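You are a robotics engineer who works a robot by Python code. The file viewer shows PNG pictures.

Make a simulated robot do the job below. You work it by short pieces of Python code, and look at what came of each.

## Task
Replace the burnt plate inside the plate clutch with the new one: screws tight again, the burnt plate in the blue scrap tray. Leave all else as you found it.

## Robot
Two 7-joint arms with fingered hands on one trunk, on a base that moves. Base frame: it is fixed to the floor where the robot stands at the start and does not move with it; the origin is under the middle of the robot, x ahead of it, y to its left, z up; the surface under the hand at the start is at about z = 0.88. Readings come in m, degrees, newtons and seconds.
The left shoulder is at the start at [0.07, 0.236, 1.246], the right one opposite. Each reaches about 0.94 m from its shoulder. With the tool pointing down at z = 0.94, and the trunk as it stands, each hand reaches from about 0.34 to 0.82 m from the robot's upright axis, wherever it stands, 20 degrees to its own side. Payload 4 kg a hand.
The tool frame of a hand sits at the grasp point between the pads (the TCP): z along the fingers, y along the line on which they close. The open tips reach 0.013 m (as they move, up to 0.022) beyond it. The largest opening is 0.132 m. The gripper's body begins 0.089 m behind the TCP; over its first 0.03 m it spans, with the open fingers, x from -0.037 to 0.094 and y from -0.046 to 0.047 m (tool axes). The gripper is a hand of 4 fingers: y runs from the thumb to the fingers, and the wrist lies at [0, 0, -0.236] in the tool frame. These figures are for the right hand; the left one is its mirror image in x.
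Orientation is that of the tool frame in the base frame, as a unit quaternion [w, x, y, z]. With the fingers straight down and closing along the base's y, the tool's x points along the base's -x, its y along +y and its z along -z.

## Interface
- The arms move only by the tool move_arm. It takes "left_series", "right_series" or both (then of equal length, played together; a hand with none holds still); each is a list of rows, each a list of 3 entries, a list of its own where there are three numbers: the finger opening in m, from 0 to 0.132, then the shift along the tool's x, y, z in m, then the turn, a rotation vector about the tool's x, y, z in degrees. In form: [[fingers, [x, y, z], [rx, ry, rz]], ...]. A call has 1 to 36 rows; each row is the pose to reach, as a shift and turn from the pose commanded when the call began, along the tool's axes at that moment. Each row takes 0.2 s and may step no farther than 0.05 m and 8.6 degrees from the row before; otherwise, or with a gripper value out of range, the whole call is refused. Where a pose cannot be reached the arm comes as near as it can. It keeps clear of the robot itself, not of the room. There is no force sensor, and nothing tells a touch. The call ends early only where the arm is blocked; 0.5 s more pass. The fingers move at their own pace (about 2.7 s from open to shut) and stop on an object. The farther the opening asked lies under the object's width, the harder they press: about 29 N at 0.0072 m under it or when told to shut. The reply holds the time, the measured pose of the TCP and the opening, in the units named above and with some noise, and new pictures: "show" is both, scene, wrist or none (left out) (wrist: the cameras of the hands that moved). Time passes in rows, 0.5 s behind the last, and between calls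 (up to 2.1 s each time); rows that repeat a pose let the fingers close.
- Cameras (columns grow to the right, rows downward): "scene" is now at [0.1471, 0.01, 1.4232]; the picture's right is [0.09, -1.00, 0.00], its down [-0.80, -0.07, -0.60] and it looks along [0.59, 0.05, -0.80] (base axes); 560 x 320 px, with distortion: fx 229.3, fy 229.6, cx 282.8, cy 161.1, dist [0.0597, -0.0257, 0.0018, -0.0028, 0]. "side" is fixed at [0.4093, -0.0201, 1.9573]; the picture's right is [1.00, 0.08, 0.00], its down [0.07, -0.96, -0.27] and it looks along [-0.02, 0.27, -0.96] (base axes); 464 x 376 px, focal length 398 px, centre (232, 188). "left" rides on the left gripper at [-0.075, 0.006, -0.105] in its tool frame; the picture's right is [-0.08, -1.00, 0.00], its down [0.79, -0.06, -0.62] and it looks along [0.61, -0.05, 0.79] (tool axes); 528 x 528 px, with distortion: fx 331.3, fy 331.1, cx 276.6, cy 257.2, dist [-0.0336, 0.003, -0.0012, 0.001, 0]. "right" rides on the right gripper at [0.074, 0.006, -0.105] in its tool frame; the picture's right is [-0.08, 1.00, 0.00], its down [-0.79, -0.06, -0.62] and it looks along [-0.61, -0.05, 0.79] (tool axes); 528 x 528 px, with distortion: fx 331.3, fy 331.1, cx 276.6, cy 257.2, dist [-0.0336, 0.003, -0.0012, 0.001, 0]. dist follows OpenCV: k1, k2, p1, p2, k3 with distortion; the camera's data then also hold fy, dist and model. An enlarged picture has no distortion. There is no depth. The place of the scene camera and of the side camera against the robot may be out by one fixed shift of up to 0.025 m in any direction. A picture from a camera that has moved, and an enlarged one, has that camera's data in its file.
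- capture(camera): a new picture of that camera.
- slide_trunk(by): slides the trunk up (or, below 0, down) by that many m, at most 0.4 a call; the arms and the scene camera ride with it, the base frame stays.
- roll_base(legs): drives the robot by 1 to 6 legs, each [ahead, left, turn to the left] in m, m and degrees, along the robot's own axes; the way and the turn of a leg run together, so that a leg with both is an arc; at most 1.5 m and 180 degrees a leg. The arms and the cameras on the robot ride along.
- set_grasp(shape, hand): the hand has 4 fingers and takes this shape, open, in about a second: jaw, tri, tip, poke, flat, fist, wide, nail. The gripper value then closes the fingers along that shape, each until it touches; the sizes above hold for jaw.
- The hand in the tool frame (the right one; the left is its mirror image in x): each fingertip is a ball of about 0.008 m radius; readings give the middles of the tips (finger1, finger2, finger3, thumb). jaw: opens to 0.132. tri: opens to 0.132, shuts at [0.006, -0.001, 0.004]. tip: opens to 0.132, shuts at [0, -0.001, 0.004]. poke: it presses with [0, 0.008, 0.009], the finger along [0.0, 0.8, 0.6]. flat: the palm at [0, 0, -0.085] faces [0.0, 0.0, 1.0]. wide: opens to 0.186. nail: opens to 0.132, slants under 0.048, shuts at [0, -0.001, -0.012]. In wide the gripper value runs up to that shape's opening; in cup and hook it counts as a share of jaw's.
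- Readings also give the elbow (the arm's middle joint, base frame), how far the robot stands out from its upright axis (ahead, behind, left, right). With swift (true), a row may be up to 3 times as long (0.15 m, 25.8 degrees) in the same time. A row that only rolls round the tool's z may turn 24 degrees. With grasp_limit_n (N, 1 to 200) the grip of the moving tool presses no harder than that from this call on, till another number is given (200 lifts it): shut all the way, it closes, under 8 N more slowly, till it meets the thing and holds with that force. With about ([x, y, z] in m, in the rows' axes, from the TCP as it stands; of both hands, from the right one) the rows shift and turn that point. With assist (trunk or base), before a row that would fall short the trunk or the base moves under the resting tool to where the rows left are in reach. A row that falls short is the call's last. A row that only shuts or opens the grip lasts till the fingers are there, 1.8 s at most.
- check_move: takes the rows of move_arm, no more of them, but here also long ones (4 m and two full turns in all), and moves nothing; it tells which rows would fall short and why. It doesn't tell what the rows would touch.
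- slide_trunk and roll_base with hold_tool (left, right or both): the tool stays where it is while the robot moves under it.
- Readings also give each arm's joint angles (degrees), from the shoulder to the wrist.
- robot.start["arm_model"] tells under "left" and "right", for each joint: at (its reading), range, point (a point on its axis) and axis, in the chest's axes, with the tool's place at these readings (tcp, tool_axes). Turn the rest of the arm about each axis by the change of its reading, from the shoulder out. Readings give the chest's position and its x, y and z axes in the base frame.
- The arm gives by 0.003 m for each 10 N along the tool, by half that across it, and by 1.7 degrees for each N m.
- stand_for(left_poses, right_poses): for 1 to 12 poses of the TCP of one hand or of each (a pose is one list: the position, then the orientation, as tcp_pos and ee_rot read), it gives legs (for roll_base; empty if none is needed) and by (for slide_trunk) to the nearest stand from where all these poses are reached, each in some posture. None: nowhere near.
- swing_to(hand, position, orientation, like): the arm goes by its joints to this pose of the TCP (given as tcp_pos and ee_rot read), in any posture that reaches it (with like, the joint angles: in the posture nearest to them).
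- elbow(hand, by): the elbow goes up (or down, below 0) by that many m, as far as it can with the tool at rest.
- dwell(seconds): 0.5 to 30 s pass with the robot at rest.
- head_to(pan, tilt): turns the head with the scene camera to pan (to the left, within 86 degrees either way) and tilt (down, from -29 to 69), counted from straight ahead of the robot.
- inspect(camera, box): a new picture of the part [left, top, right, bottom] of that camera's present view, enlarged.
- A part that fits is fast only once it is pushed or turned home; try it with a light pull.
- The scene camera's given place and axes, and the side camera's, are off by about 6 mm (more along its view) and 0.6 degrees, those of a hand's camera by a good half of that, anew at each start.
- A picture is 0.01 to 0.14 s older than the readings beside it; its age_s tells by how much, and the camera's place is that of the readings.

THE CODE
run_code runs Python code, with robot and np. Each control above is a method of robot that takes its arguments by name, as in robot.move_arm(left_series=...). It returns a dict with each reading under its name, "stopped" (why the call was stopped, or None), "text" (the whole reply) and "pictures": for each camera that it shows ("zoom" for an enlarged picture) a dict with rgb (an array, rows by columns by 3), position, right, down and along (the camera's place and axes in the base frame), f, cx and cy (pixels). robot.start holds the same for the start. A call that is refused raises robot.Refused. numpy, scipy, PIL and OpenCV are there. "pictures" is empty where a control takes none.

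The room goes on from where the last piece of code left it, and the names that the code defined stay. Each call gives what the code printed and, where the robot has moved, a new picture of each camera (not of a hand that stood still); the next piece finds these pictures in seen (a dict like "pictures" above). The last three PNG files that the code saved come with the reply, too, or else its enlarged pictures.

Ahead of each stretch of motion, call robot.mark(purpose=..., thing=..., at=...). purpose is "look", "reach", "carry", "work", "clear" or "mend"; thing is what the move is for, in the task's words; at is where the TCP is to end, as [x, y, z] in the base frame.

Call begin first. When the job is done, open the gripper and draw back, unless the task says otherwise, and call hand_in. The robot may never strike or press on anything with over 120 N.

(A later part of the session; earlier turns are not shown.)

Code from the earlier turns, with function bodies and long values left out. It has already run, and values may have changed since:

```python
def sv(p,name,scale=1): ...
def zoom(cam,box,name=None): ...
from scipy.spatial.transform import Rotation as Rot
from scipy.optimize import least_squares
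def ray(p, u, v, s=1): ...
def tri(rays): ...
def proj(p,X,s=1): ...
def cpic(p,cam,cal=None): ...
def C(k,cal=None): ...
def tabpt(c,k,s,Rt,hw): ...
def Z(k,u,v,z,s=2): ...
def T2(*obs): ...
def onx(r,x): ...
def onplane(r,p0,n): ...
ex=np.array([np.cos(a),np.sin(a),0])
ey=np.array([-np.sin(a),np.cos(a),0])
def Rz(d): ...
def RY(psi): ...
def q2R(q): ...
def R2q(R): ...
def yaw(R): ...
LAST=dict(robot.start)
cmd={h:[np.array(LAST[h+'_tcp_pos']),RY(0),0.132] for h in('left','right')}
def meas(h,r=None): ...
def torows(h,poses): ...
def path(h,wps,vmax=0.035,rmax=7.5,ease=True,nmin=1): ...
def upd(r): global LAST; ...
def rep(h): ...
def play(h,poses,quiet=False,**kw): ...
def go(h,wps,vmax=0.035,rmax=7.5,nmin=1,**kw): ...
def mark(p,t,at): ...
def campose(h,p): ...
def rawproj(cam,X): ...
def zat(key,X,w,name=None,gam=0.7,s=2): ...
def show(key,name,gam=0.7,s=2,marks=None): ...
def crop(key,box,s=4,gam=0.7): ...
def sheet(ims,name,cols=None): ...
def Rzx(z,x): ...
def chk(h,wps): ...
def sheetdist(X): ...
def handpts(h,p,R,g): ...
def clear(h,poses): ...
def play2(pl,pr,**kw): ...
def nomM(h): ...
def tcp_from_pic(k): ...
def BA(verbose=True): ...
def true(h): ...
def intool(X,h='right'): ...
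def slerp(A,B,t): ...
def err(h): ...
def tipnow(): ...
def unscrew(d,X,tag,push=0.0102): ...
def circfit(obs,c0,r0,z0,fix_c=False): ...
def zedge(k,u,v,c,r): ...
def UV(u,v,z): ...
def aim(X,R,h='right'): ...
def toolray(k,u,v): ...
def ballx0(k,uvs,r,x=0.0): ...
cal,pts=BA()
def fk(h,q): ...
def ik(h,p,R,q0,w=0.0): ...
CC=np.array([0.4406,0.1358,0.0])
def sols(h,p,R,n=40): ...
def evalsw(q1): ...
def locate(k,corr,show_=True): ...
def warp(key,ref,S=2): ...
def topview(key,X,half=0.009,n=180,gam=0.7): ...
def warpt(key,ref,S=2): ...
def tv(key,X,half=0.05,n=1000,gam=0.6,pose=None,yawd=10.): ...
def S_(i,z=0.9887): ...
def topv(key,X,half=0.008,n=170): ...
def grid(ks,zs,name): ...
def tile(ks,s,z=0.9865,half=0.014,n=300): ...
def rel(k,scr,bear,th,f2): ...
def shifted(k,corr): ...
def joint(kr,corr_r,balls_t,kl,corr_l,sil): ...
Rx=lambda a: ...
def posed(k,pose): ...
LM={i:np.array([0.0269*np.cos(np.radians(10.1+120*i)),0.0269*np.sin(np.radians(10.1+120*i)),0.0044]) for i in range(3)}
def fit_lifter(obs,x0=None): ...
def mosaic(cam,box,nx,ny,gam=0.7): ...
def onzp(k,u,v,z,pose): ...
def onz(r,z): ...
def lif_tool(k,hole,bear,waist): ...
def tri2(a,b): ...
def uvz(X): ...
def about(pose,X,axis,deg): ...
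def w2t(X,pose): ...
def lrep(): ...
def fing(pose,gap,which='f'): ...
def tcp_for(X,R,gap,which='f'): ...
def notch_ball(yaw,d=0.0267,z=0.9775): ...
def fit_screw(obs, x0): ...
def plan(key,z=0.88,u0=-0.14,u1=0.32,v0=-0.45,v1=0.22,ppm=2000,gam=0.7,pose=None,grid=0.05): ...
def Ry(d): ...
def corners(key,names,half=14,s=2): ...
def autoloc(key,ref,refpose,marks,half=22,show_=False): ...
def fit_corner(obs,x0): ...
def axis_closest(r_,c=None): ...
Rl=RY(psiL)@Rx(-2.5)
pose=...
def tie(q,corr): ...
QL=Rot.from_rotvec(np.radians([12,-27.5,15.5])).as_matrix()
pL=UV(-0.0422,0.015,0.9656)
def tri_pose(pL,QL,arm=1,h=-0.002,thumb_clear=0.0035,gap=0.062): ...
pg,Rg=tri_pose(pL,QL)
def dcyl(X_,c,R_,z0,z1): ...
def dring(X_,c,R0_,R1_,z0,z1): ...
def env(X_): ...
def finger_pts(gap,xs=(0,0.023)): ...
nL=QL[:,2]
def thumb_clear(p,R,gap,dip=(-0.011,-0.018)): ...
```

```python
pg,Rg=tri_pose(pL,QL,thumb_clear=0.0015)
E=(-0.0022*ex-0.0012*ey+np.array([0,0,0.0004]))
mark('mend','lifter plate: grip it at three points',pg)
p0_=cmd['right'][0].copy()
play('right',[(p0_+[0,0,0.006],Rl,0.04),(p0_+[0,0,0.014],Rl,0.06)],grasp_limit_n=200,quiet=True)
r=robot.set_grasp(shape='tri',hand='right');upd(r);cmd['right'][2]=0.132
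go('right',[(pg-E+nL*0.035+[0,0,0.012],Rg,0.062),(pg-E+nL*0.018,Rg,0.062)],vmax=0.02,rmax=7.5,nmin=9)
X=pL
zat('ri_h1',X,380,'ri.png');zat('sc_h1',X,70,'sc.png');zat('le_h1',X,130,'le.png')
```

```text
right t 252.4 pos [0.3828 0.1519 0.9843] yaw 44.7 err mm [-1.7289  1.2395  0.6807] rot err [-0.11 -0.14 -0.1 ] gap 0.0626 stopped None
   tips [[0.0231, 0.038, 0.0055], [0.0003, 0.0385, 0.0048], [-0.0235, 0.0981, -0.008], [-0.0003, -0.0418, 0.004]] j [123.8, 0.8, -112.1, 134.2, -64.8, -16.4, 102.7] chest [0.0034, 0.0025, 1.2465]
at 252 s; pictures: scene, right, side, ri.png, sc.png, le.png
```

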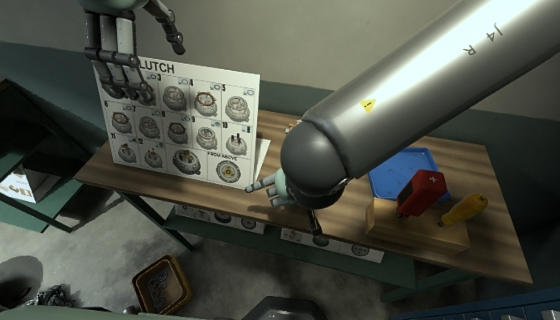

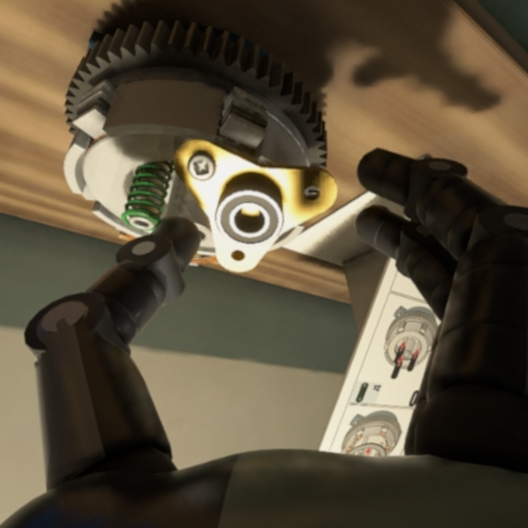

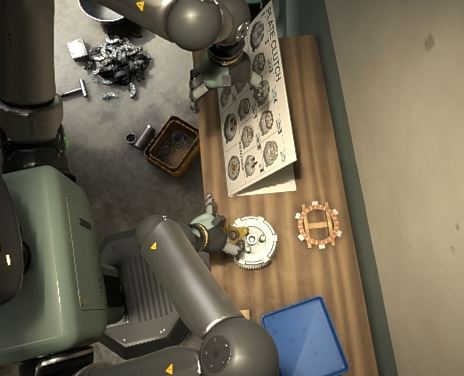

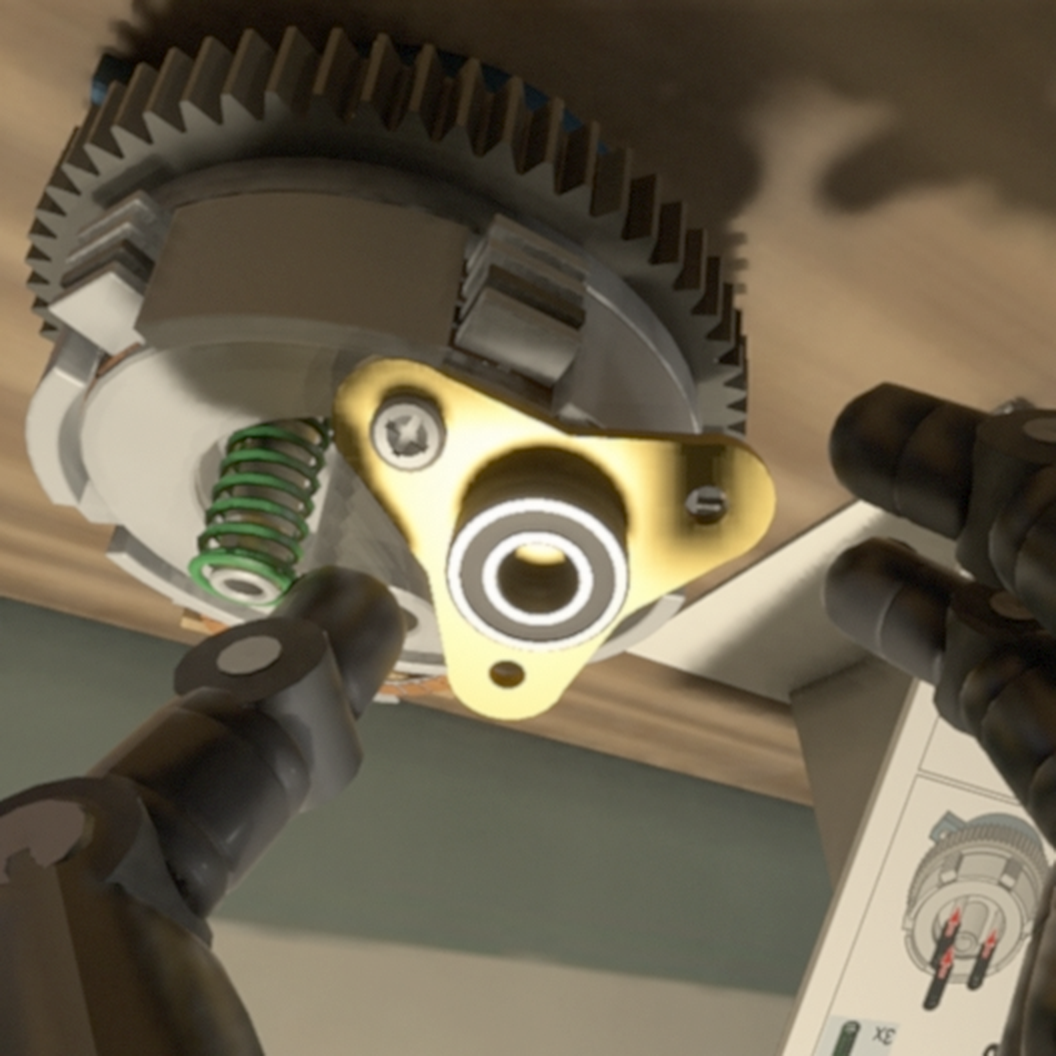

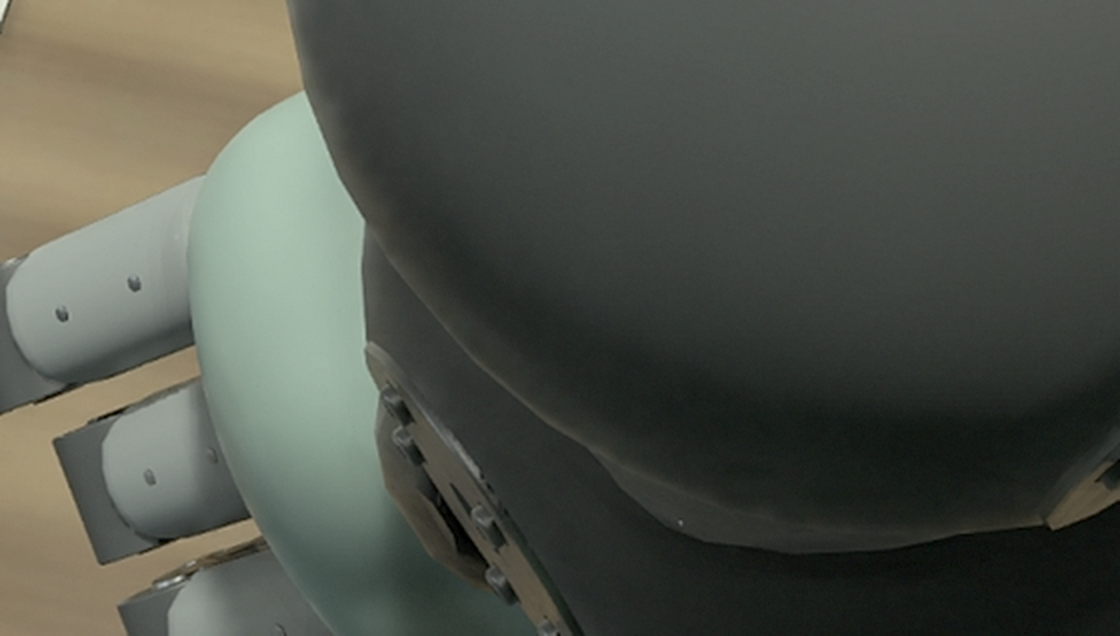

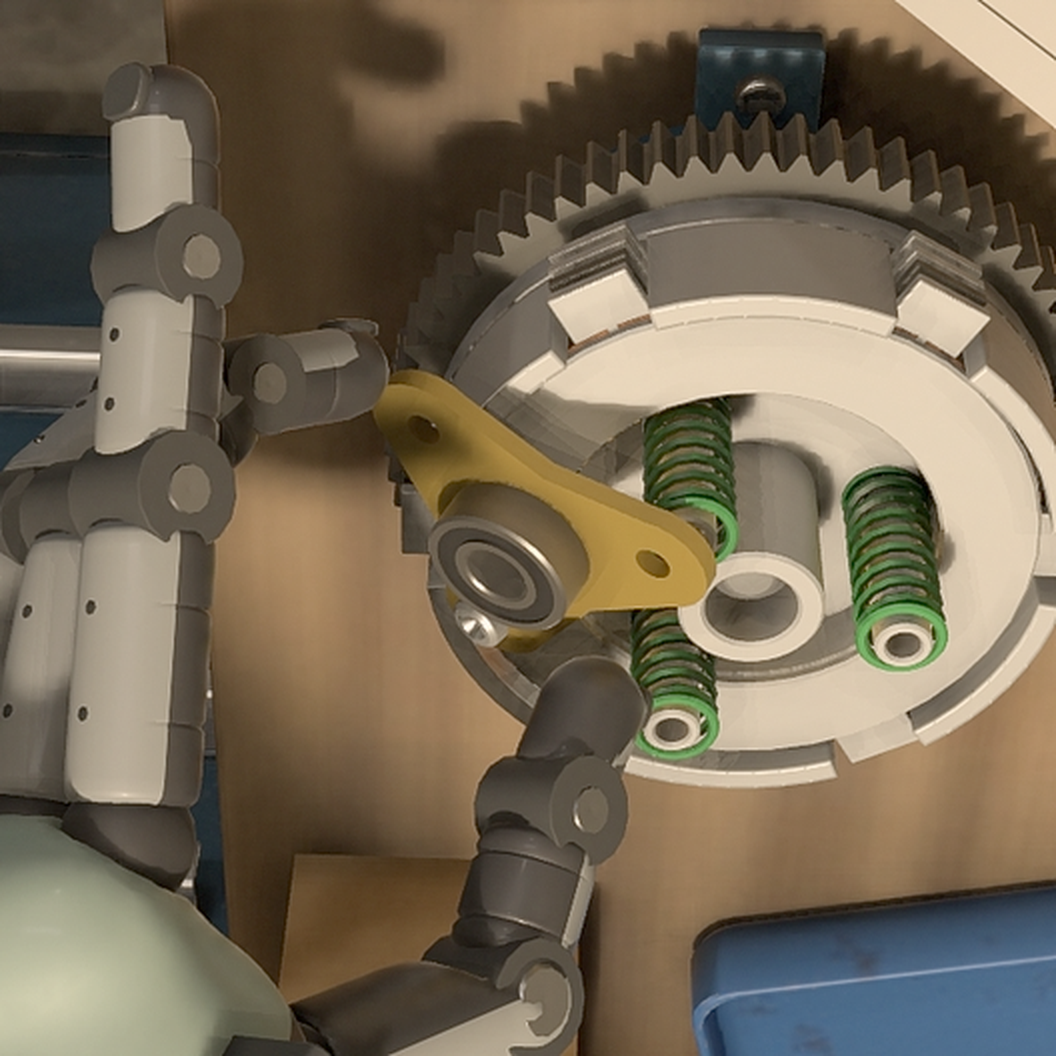

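```python
zat('ri_h2',pL,200,'ri.png',gam=1.2);zat('le_h2',pL+0.015*ex,80,'le.png');zat('si_h2',pL,50,'si.png')
for k in('T3m','T3p','T4m','T4p'): print(k,np.round(proj(C('ri_h1'),pts[k],2)))
```

```text
T3m [570. 338.]
T3p [471. 290.]
T4m [ 97. 264.]
T4p [ 35. 300.]
at 252 s; pictures: ri.png, le.png, si.png
```

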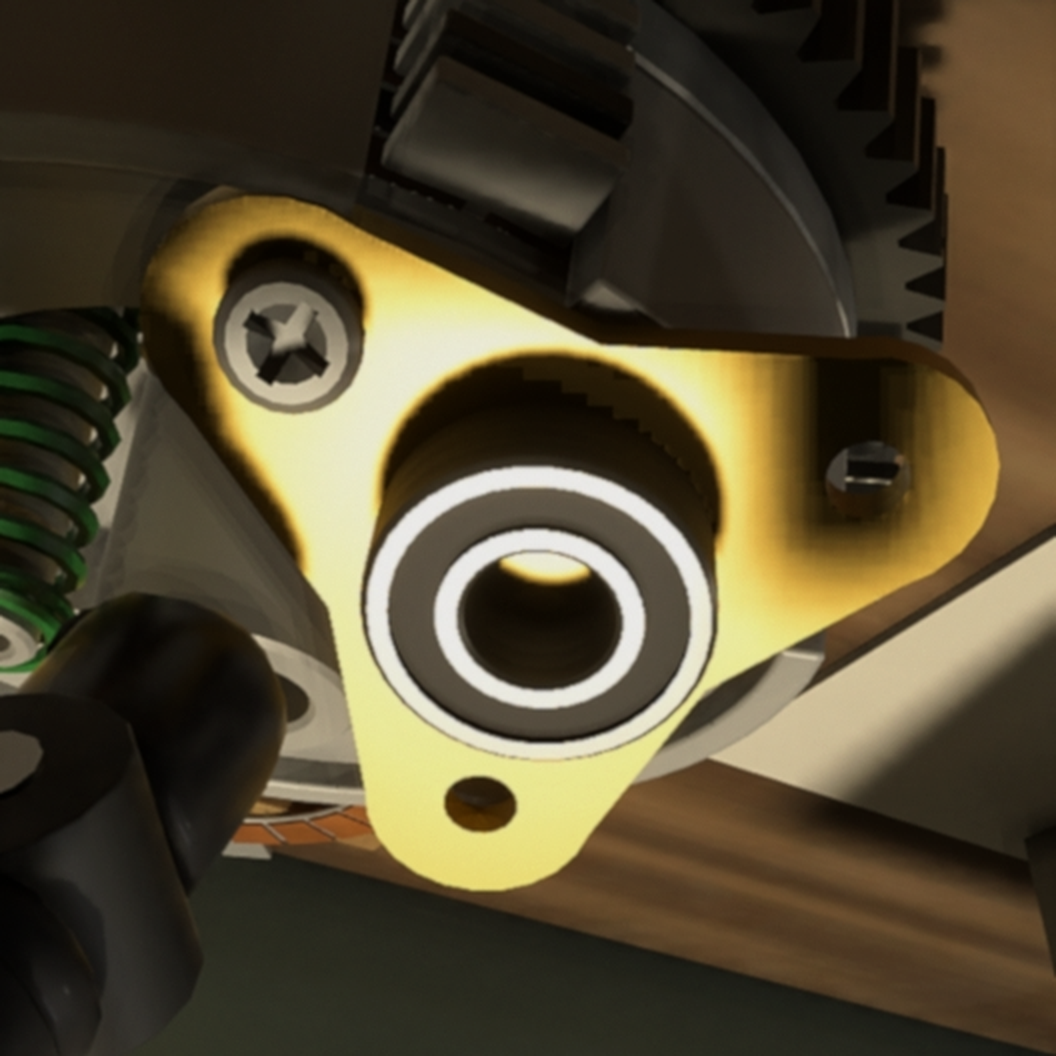

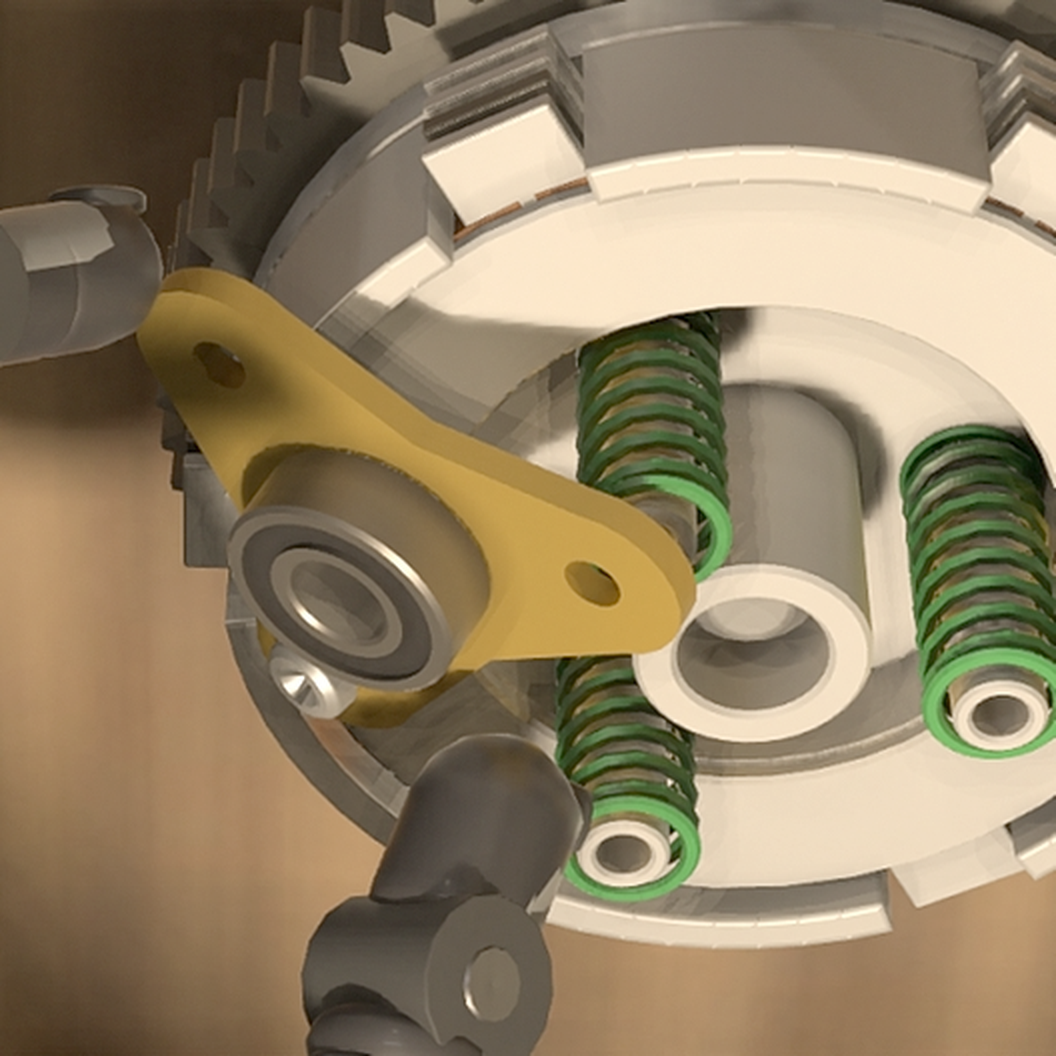

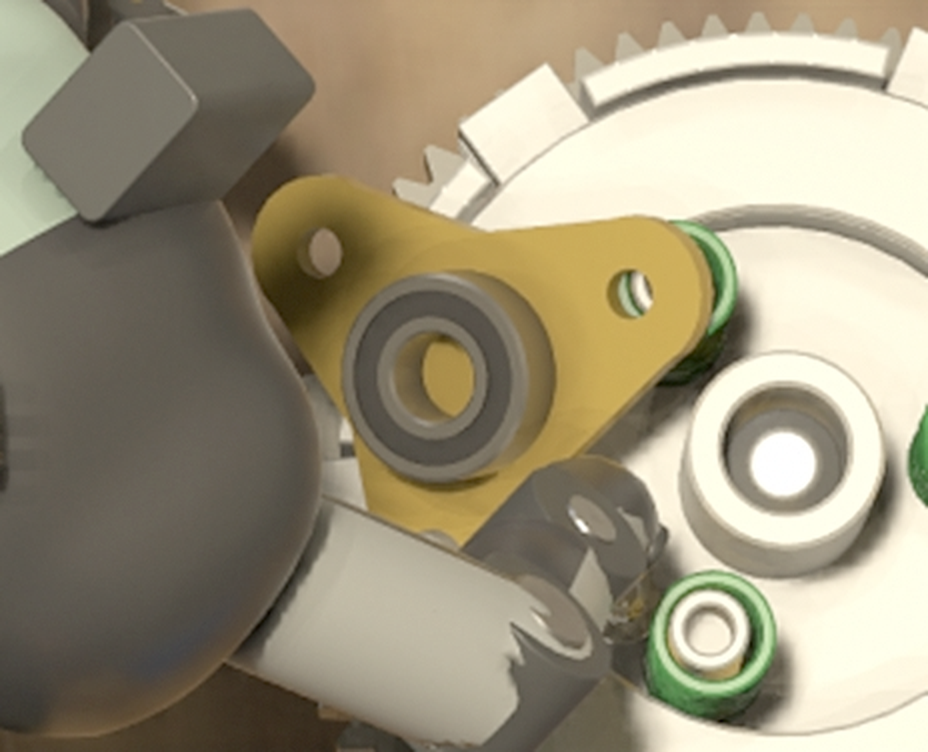

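```python
pose_g4=pose
poseh=locate('ri_h1',[(S_(2,0.9753),241,581),(pts['T4m'],113,265),(pts['T4p'],49,305),(pts['T3p'],485,289),(pts['T3m'],582,335)])
print('err',uvz(CC+poseh[0]-cmd['right'][0]))
q1=posed('ri_h2',poseh);q2=posed('ri_g4',pose_g4)
q3=tie(C('le_h2'),[(S_(2,0.9753),624,853),(S_(0,0.9753),1000,714),(pts['T2m'],549,104),(pts['T2p'],422,156),(np.array([*CC[:2],0.968]),753,654)])
q4=tie(C('si_h2'),[(S_(2,0.9753),709,630),(np.array([*CC[:2],0.968]),786,448),(pts['T2m'],546,64),(pts['T2p'],459,128)])
obs=[(q1,'b',539,618,1),(q1,'h0',481,804,1),(q1,'h1',868,481,1),(q1,'n12',600,341,.5),(q1,'n20',328,605,.5),
     (q2,'b',614,207,1),(q2,'h0',717,537,1),(q2,'n20',514,428,.5),(q2,'n01',828,301,.5),
     (q3,'b',337,599,.7),(q3,'h0',592,583,.7),(q3,'h1',218,365,.7),
     (q4,'b',433,377,.7),(q4,'h0',631,293,.7),(q4,'h1',320,252,.7)]
pL,QL=fit_lifter(obs,np.array([*pL,*Rot.from_matrix(QL).as_rotvec()]));lrep()
for n,a,b in(('b',(539,618),(433,377)),('h0',(481,804),(631,293)),('h1',(868,481),(320,252))):
    X_,e=tri2(ray(q1,*a,2),ray(q4,*b,2));print(n,uvz(X_),e,np.round(w2t(X_,poseh)*1000,1))
for n in('h0','h1','h2','b','n20'): print(n,np.round(w2t(pL+QL@LM[n],poseh)*1000,1))
```

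```text
locate: shift mm [ 0.8826 -1.3712  0.3729] yaw -0.16 res [ 7.6  0.1 -2.7 -0.2 -1.1 -3.7 -1.9  0.9 -0.8  2.8]
err [-2.  -1.2  0.5]
tie mm [ 1.28 -0.66] [-0.7 -3.3  0.5 -2.5 -1.5 -0.2 -0.   1.4  1.8  4.6]
tie mm [0.07 0.5 ] [-1.7 -3.5  0.2  2.6  1.5  1.   0.   0. ]
res [ 1.6 -0.9  1.1 -0.2  1.6 -2.8  1.1  2.7  4.2 -1.3 -0.2  4.4  0.   2.8 -2.4 -4.7 -1.1 -5.4  0.5  4.6  1.2  3.4  2.4  1.4 -0.1  0.3 -1.3 -0.1  0.6
 -0.9]
[-41.9  15.  967.6] [ 12.0723 -27.5575  15.7902] tilt 29.98797990118399 normal uv -0.46427452726192336 -0.18511483359556102
h0 [-19.4  21.2 981. ]
h1 [-59.9  34.2 962. ]
h2 [-46.4 -10.4 959.8]
b [-46.5  13.2 976.3]
b [-46.5  13.1 976.4] 0.07 [  3.6 -11.9   8.5]
h0 [-19.1  21.2 980.9] 0.01 [-21.8 -21.2  18.7]
h1 [-60.   33.9 962.5] 0.01 [ 8.4 14.4 18.4]
h0 [-21.6 -21.1  18.5]
h1 [ 8.4 14.5 18.8]
h2 [ 24.3 -29.3  18.5]
b [  3.7 -11.8   8.6]
n20 [  0.4 -30.1  18.4]
at 252 s; pictures: none, as the robot has not moved
```

```python
Eh=poseh[0]-cmd['right'][0]
n_=QL[:,2];a1=QL@Rz(130)[:,0]
y_=Rot.from_rotvec(n_*np.radians(-14.0)).as_matrix()@a1;Rg=np.stack([np.cross(y_,-n_),y_,-n_],1)@Rx(-1.3)
gg=0.057
th=pL+QL@LM['n20']-a1*0.0097-n_*0.0026-y_*0.0015
pg=th-Rg@np.array([0,-gg/2-0.0100,0.004])
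print([(n,np.round(Rg.T@(pL+QL@LM[n]-pg)*1000,1)) for n in('h1','n20')],thumb_clear(pg,Rg,gg,(-0.005,-0.021)))
Rcorr=cmd['right'][1]@poseh[1].T
pgc=pg-Eh;Rgc=Rcorr@Rg
go('right',[(pgc+n_*0.010,Rgc,gg),(pgc,Rgc,gg)],vmax=0.004,rmax=2)
zat('ri_h3',pL,300,'ri.png',gam=1.0);zat('le_h3',pL,80,'le.png');zat('si_h3',pL,50,'si.png')
```

```text
[('h1', array([13.4, 16.5,  2.6])), ('n20', array([  2.3, -27.5,   1.6]))] (np.float64(0.2), 'hub', np.float64(7.2))
right t 254.0 pos [0.394  0.1549 0.9725] yaw 41.6 err mm [-1.6031 -0.6136  0.9583] rot err [ 0.22 -0.22 -0.17] gap 0.0567 stopped None
   tips [[0.0233, 0.0368, 0.0046], [-0.0002, 0.0361, 0.0055], [-0.0221, 0.1002, -0.0099], [-0.0007, -0.0391, 0.0029]] j [121.1, 2.1, -114.1, 132.2, -63.4, -18.9, 102.8] chest [0.0022, 0.0024, 1.2455]
at 254 s; pictures: scene, right, side, ri.png, le.png, si.png
```

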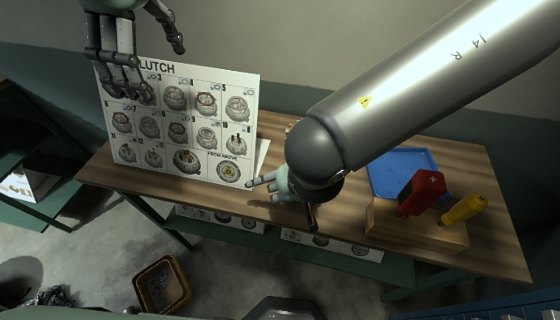

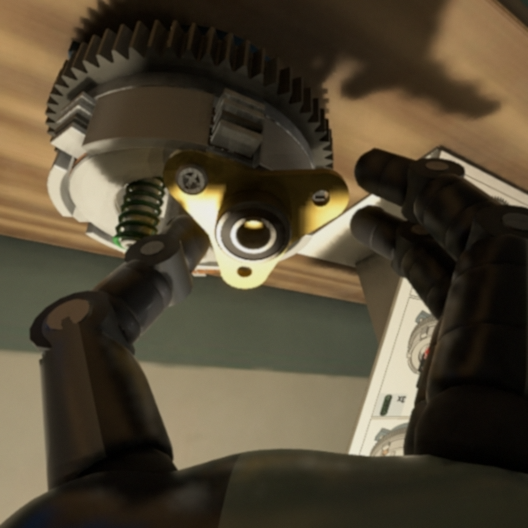

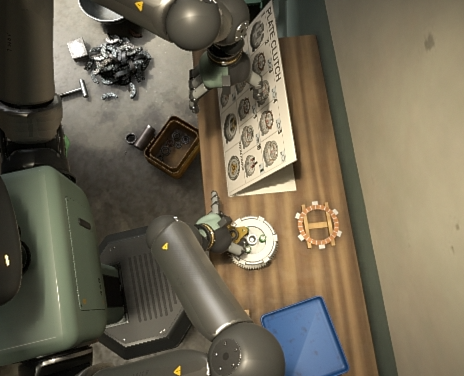

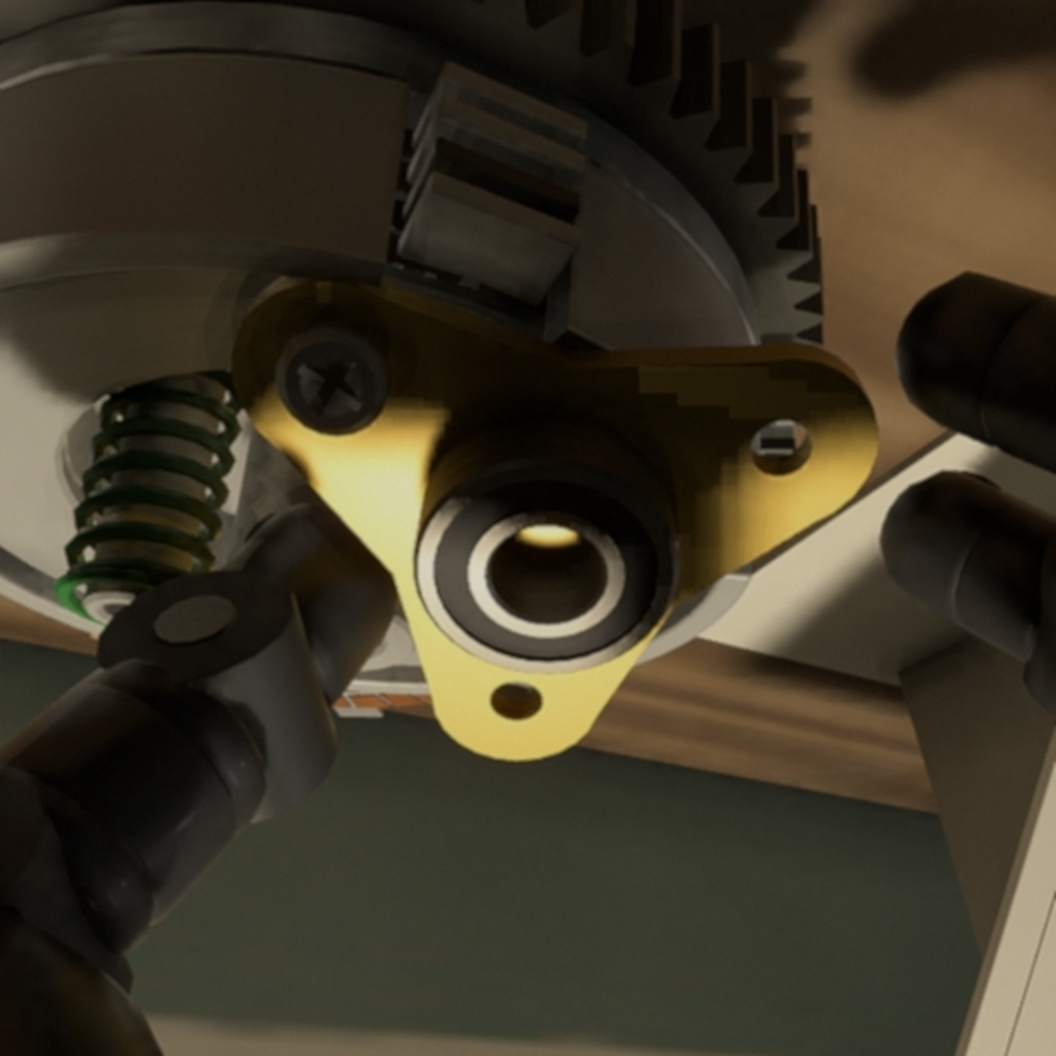

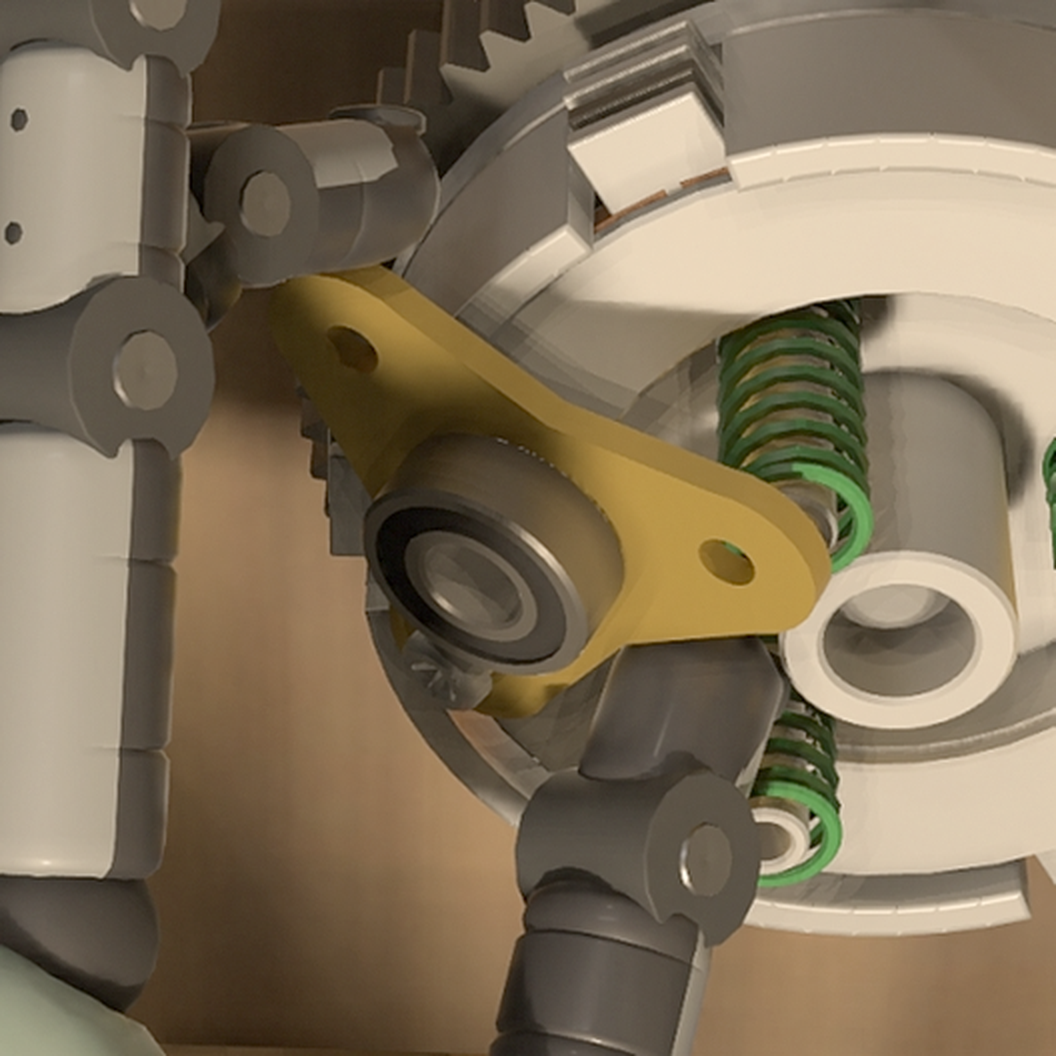

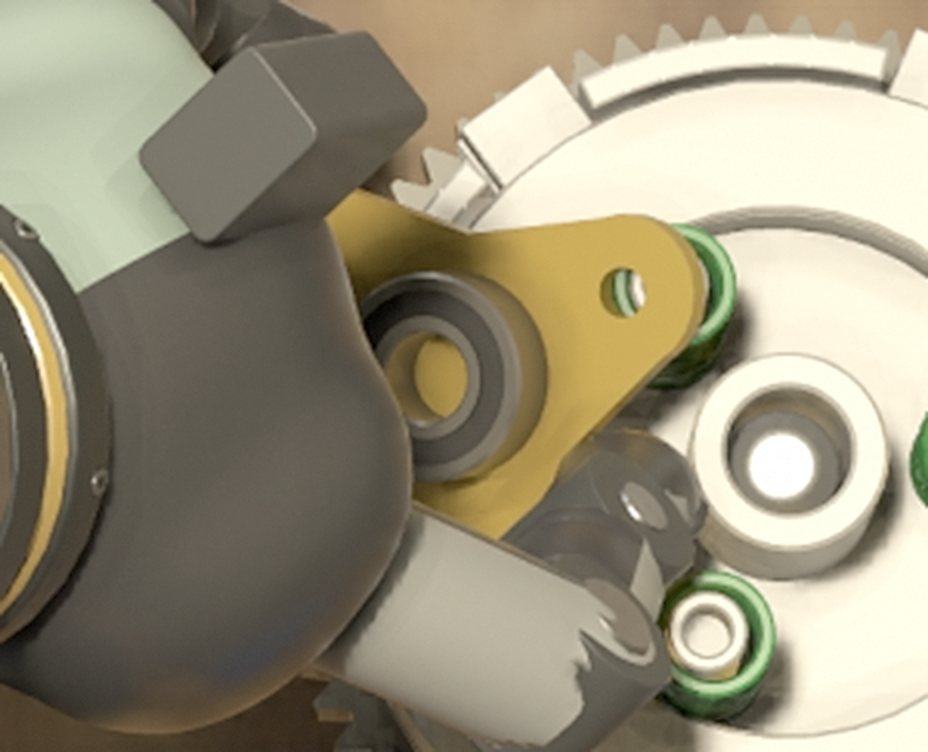

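```python
pose=locate('ri_h3',[(S_(2,0.9753),116,607),(pts['T3p'],433,172),(pts['T3m'],578,226)]);print('err',uvz(CC+pose[0]-cmd['right'][0]))
q3=tie(C('le_h3'),[(pts['T2m'],695,92),(pts['T2p'],568,145),(np.array([*CC[:2],0.968]),899,643)])
q4=tie(C('si_h3'),[(S_(2,0.9753),708,634),(np.array([*CC[:2],0.968]),788,450),(pts['T2m'],549,67),(pts['T2p'],462,131)])
ob2=[(q3,'b',473,589,.7),(q3,'h0',726,561,.7),(q3,'h1',353,350,.7),(q4,'b',424,377,.7),(q4,'h0',624,292,.7),(q4,'n01',470,234,.4)]
def joint_l(key,ob1,ob2,x0):
    p0,R0_=tcp_from_pic(key)
    def f(x):
        Q=Rot.from_rotvec(x[3:6]).as_matrix();q=posed(key,(p0+x[6:9],Rz(x[9])@R0_))
        r=[(proj(qq,x[:3]+Q@LM[n],2)-[u,v])*w for qq,n,u,v,w in ob2]
        r+=[(proj(q,x[:3]+Q@LM[n] if isinstance(n,(str,int)) else n,2)-[u,v])*w for n,u,v,w in ob1]
        return np.concatenate(r+[x[6:9]/0.003,[x[9]/0.3]])
    s=least_squares(f,np.concatenate([x0,np.zeros(4)]),x_scale=[.001]*3+[.01]*3+[.001]*3+[.1]);x=s.x;print(np.round(s.fun,1))
    return x[:3],Rot.from_rotvec(x[3:6]).as_matrix(),(p0+x[6:9],Rz(x[9])@R0_)
ob1=[('b',547,574,1),('h0',517,702,1),('h1',781,448,1),('n20',393,574,.5),(S_(2,0.9753),116,607,.4),(pts['T3p'],433,172,.6),(pts['T3m'],578,226,.6)]
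pL,QL,pose=joint_l('ri_h3',ob1,ob2,np.array([*pL,*Rot.from_matrix(QL).as_rotvec()]));lrep();print('err',uvz(CC+pose[0]-cmd['right'][0]))
for n in('h0','h1','h2','b','n20'): print(n,np.round(w2t(pL+QL@LM[n],pose)*1000,1))
for t in LAST['right_fingertips']:
    print(np.round((QL@Rz(130)).T@(pose[0]+pose[1]@np.array(t)-pL)*1000,1))
```

```text
locate: shift mm [ 2.0294  0.6004 -1.3955] yaw 1.29 res [ 1.4 -0.4 -2.6 -3.7  1.5  4.3]
err [-1.4  0.2 -1. ]
tie mm [-0.05 -0.14] [-1.3 -1.5  0.  -0.9  1.3  2.5]
tie mm [-0.41  0.34] [ 1.1 -4.4 -0.   3.6  0.2  1.  -1.3 -0. ]
[-0.1 -1.   2.   0.7 -0.   0.   1.1  0.2 -2.1 -1.3 -1.2  0.8 -0.9  1.7 -1.8  0.5  1.9 -1.8  0.5 -1.1  4.3 -1.3 -1.7 -1.2 -0.2  2.3  0.4 -0.1 -0.1
  2.1]
[-43.2  15.3 967.4] [  9.9033 -26.8041  16.9282] tilt 28.468622562514668 normal uv -0.4509208709948503 -0.1545694821678268
h0 [-20.6  22.2 980.2]
h1 [-61.5  34.  961.3]
h2 [-47.5 -10.5 960.7]
b [-47.7  13.7 976.2]
err [-2.4 -0.5  0.2]
h0 [-18.2 -16.5   1.9]
h1 [14.7 16.5  2.4]
h2 [ 26.8 -28.4  -0.1]
b [ 7.4 -9.  -8.6]
n20 [  3.  -27.3   0.7]
[48.8  3.1 -1.4]
[ 42.1 -19.5  -1.6]
[ 97.8 -56.2  17.6]
[-30.7  -0.7  -2.7]
at 254 s; pictures: none, as the robot has not moved
```

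```python
c0=(cmd['right'][0].copy(),cmd['right'][1].copy())
thb=c0[0]+c0[1]@np.array([0,-0.039,0.003])
c1=about(c0,thb,QL[:,2],3.9);c1=about(c1,thb,c1[1][:,0],0.5)
dR=c1[1]@c0[1].T;pose1=(pose[0]+c1[0]-c0[0],dR@pose[1])
print([(n,np.round(w2t(pL+QL@LM[n],pose1)*1000,1)) for n in('h1','n20')])
play('right',[(*c1,gg),(*c1,gg),(*c1,0.036),(*c1,0.036),(*c1,0.036),(*c1,0.036)],grasp_limit_n=6)
zat('ri_h4',pL,300,'ri.png',gam=0.8);zat('le_h4',pL,80,'le.png')
```

```text
[('h1', array([10.9, 17.4,  2.1])), ('n20', array([  2.2, -27.2,   0.6]))]
right t 256.4 pos [0.3921 0.1537 0.9711] yaw 45.0 err mm [-1.9973 -0.2349  1.0724] rot err [ 0.11 -0.04 -0.02] gap 0.0435 stopped None
   tips [[0.0227, 0.0303, 0.005], [0.0004, 0.028, 0.0055], [-0.0233, 0.082, 0.0022], [0.0001, -0.0321, 0.0029]] j [121.3, 1.6, -114.1, 132.3, -63.5, -18.6, 99.4] chest [0.0026, 0.0026, 1.2455]
at 256 s; pictures: scene, right, side, ri.png, le.png
```

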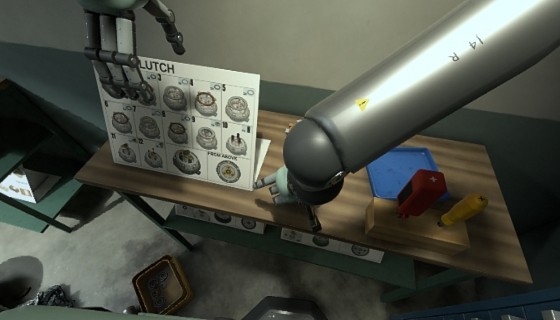

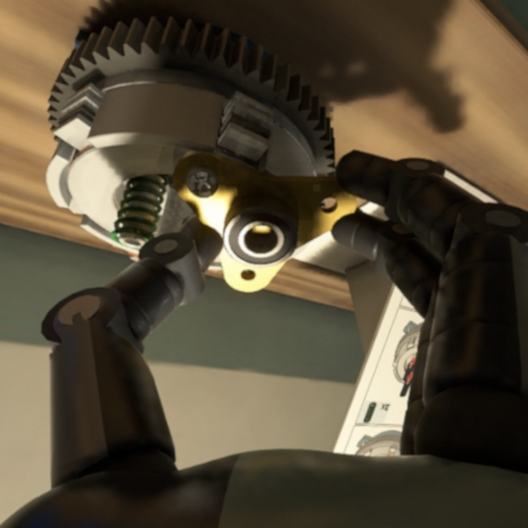

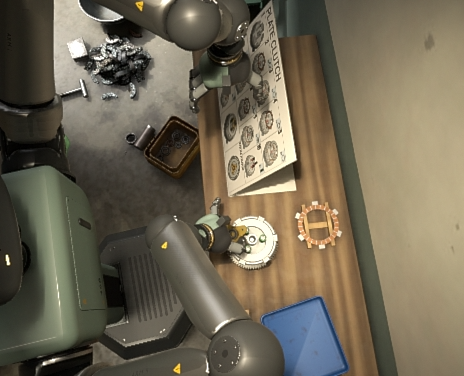

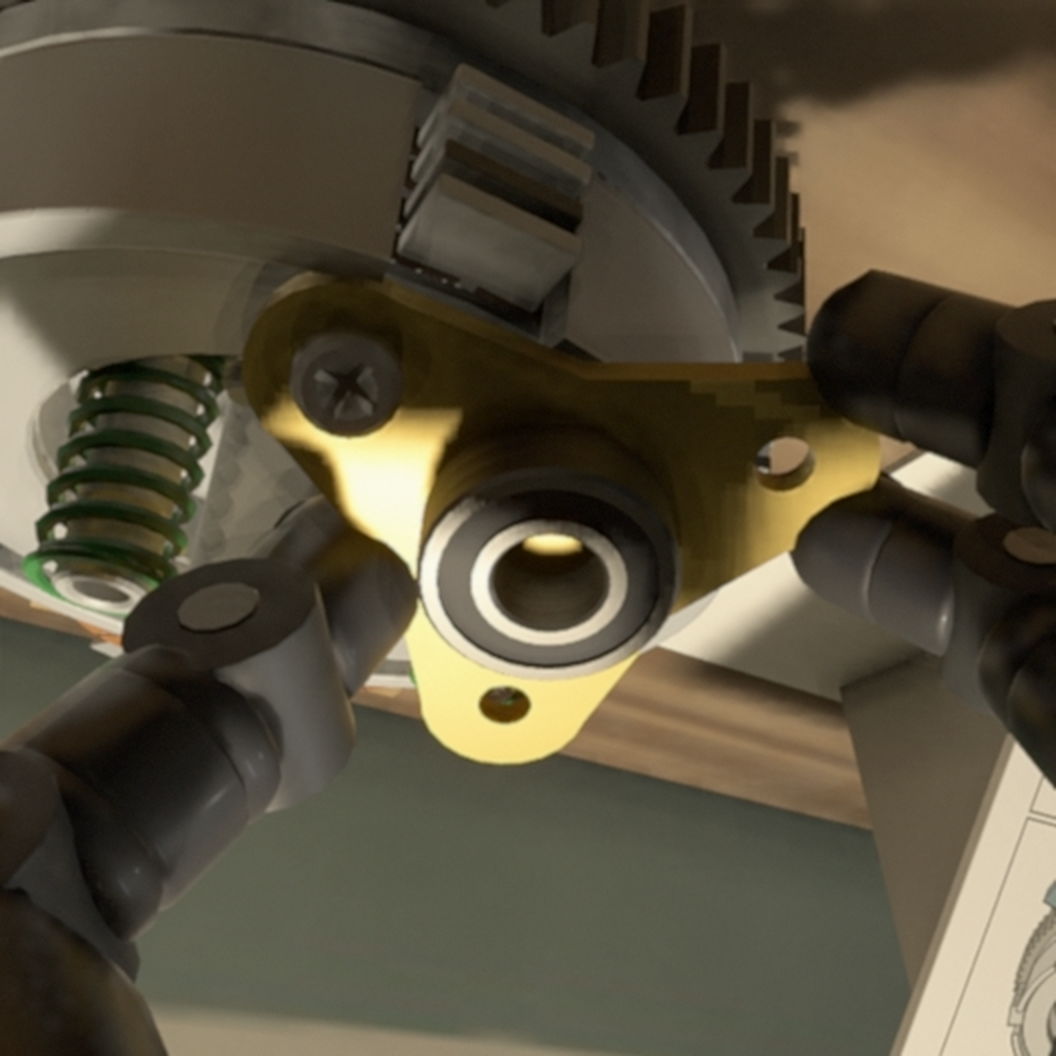

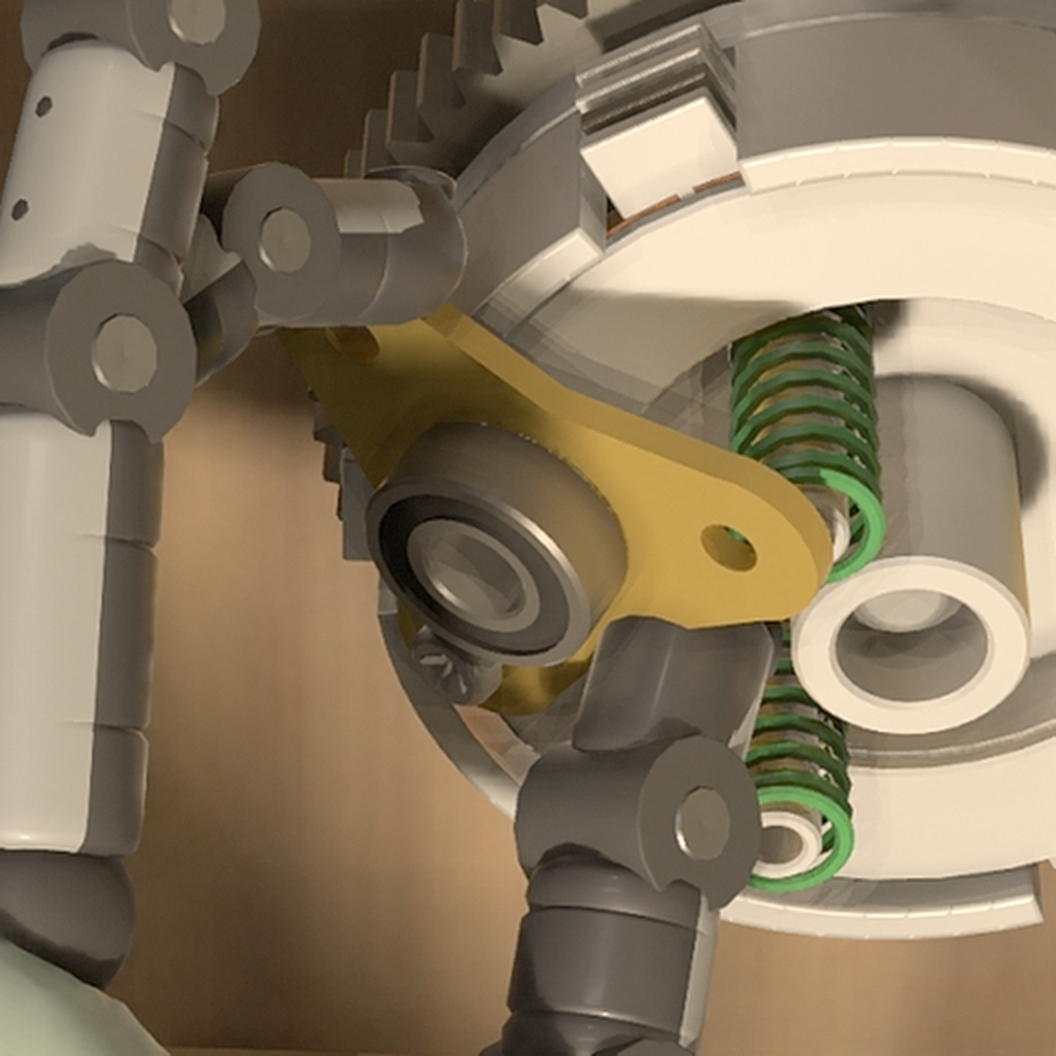

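```python
mark('carry','lifter plate: to the corner of the tray',[0.622,0.0,0.91])
c2=(cmd['right'][0].copy(),cmd['right'][1].copy())
play('right',[(c2[0]+[0,0,dz],c2[1],0.036) for dz in(0.002,0.005,0.008)])
zat('ri_h5',pL+[0,0,0.008],300,'ri.png',gam=0.8);zat('le_h5',pL+[0,0,0.008],80,'le.png')
```

```text
right t 257.3 pos [0.393  0.1551 0.9792] yaw 45.0 err mm [-1.0973  1.1651  1.1724] rot err [ 0.11 -0.04 -0.02] gap 0.0435 stopped None
   tips [[0.0227, 0.0303, 0.005], [0.0004, 0.028, 0.0055], [-0.0233, 0.0778, 0.0027], [0.0001, -0.0321, 0.0029]] j [122.8, 2.0, -114.0, 132.5, -62.9, -17.4, 99.2] chest [0.0039, 0.002, 1.2466]
at 257 s; pictures: scene, right, side, ri.png, le.png
```

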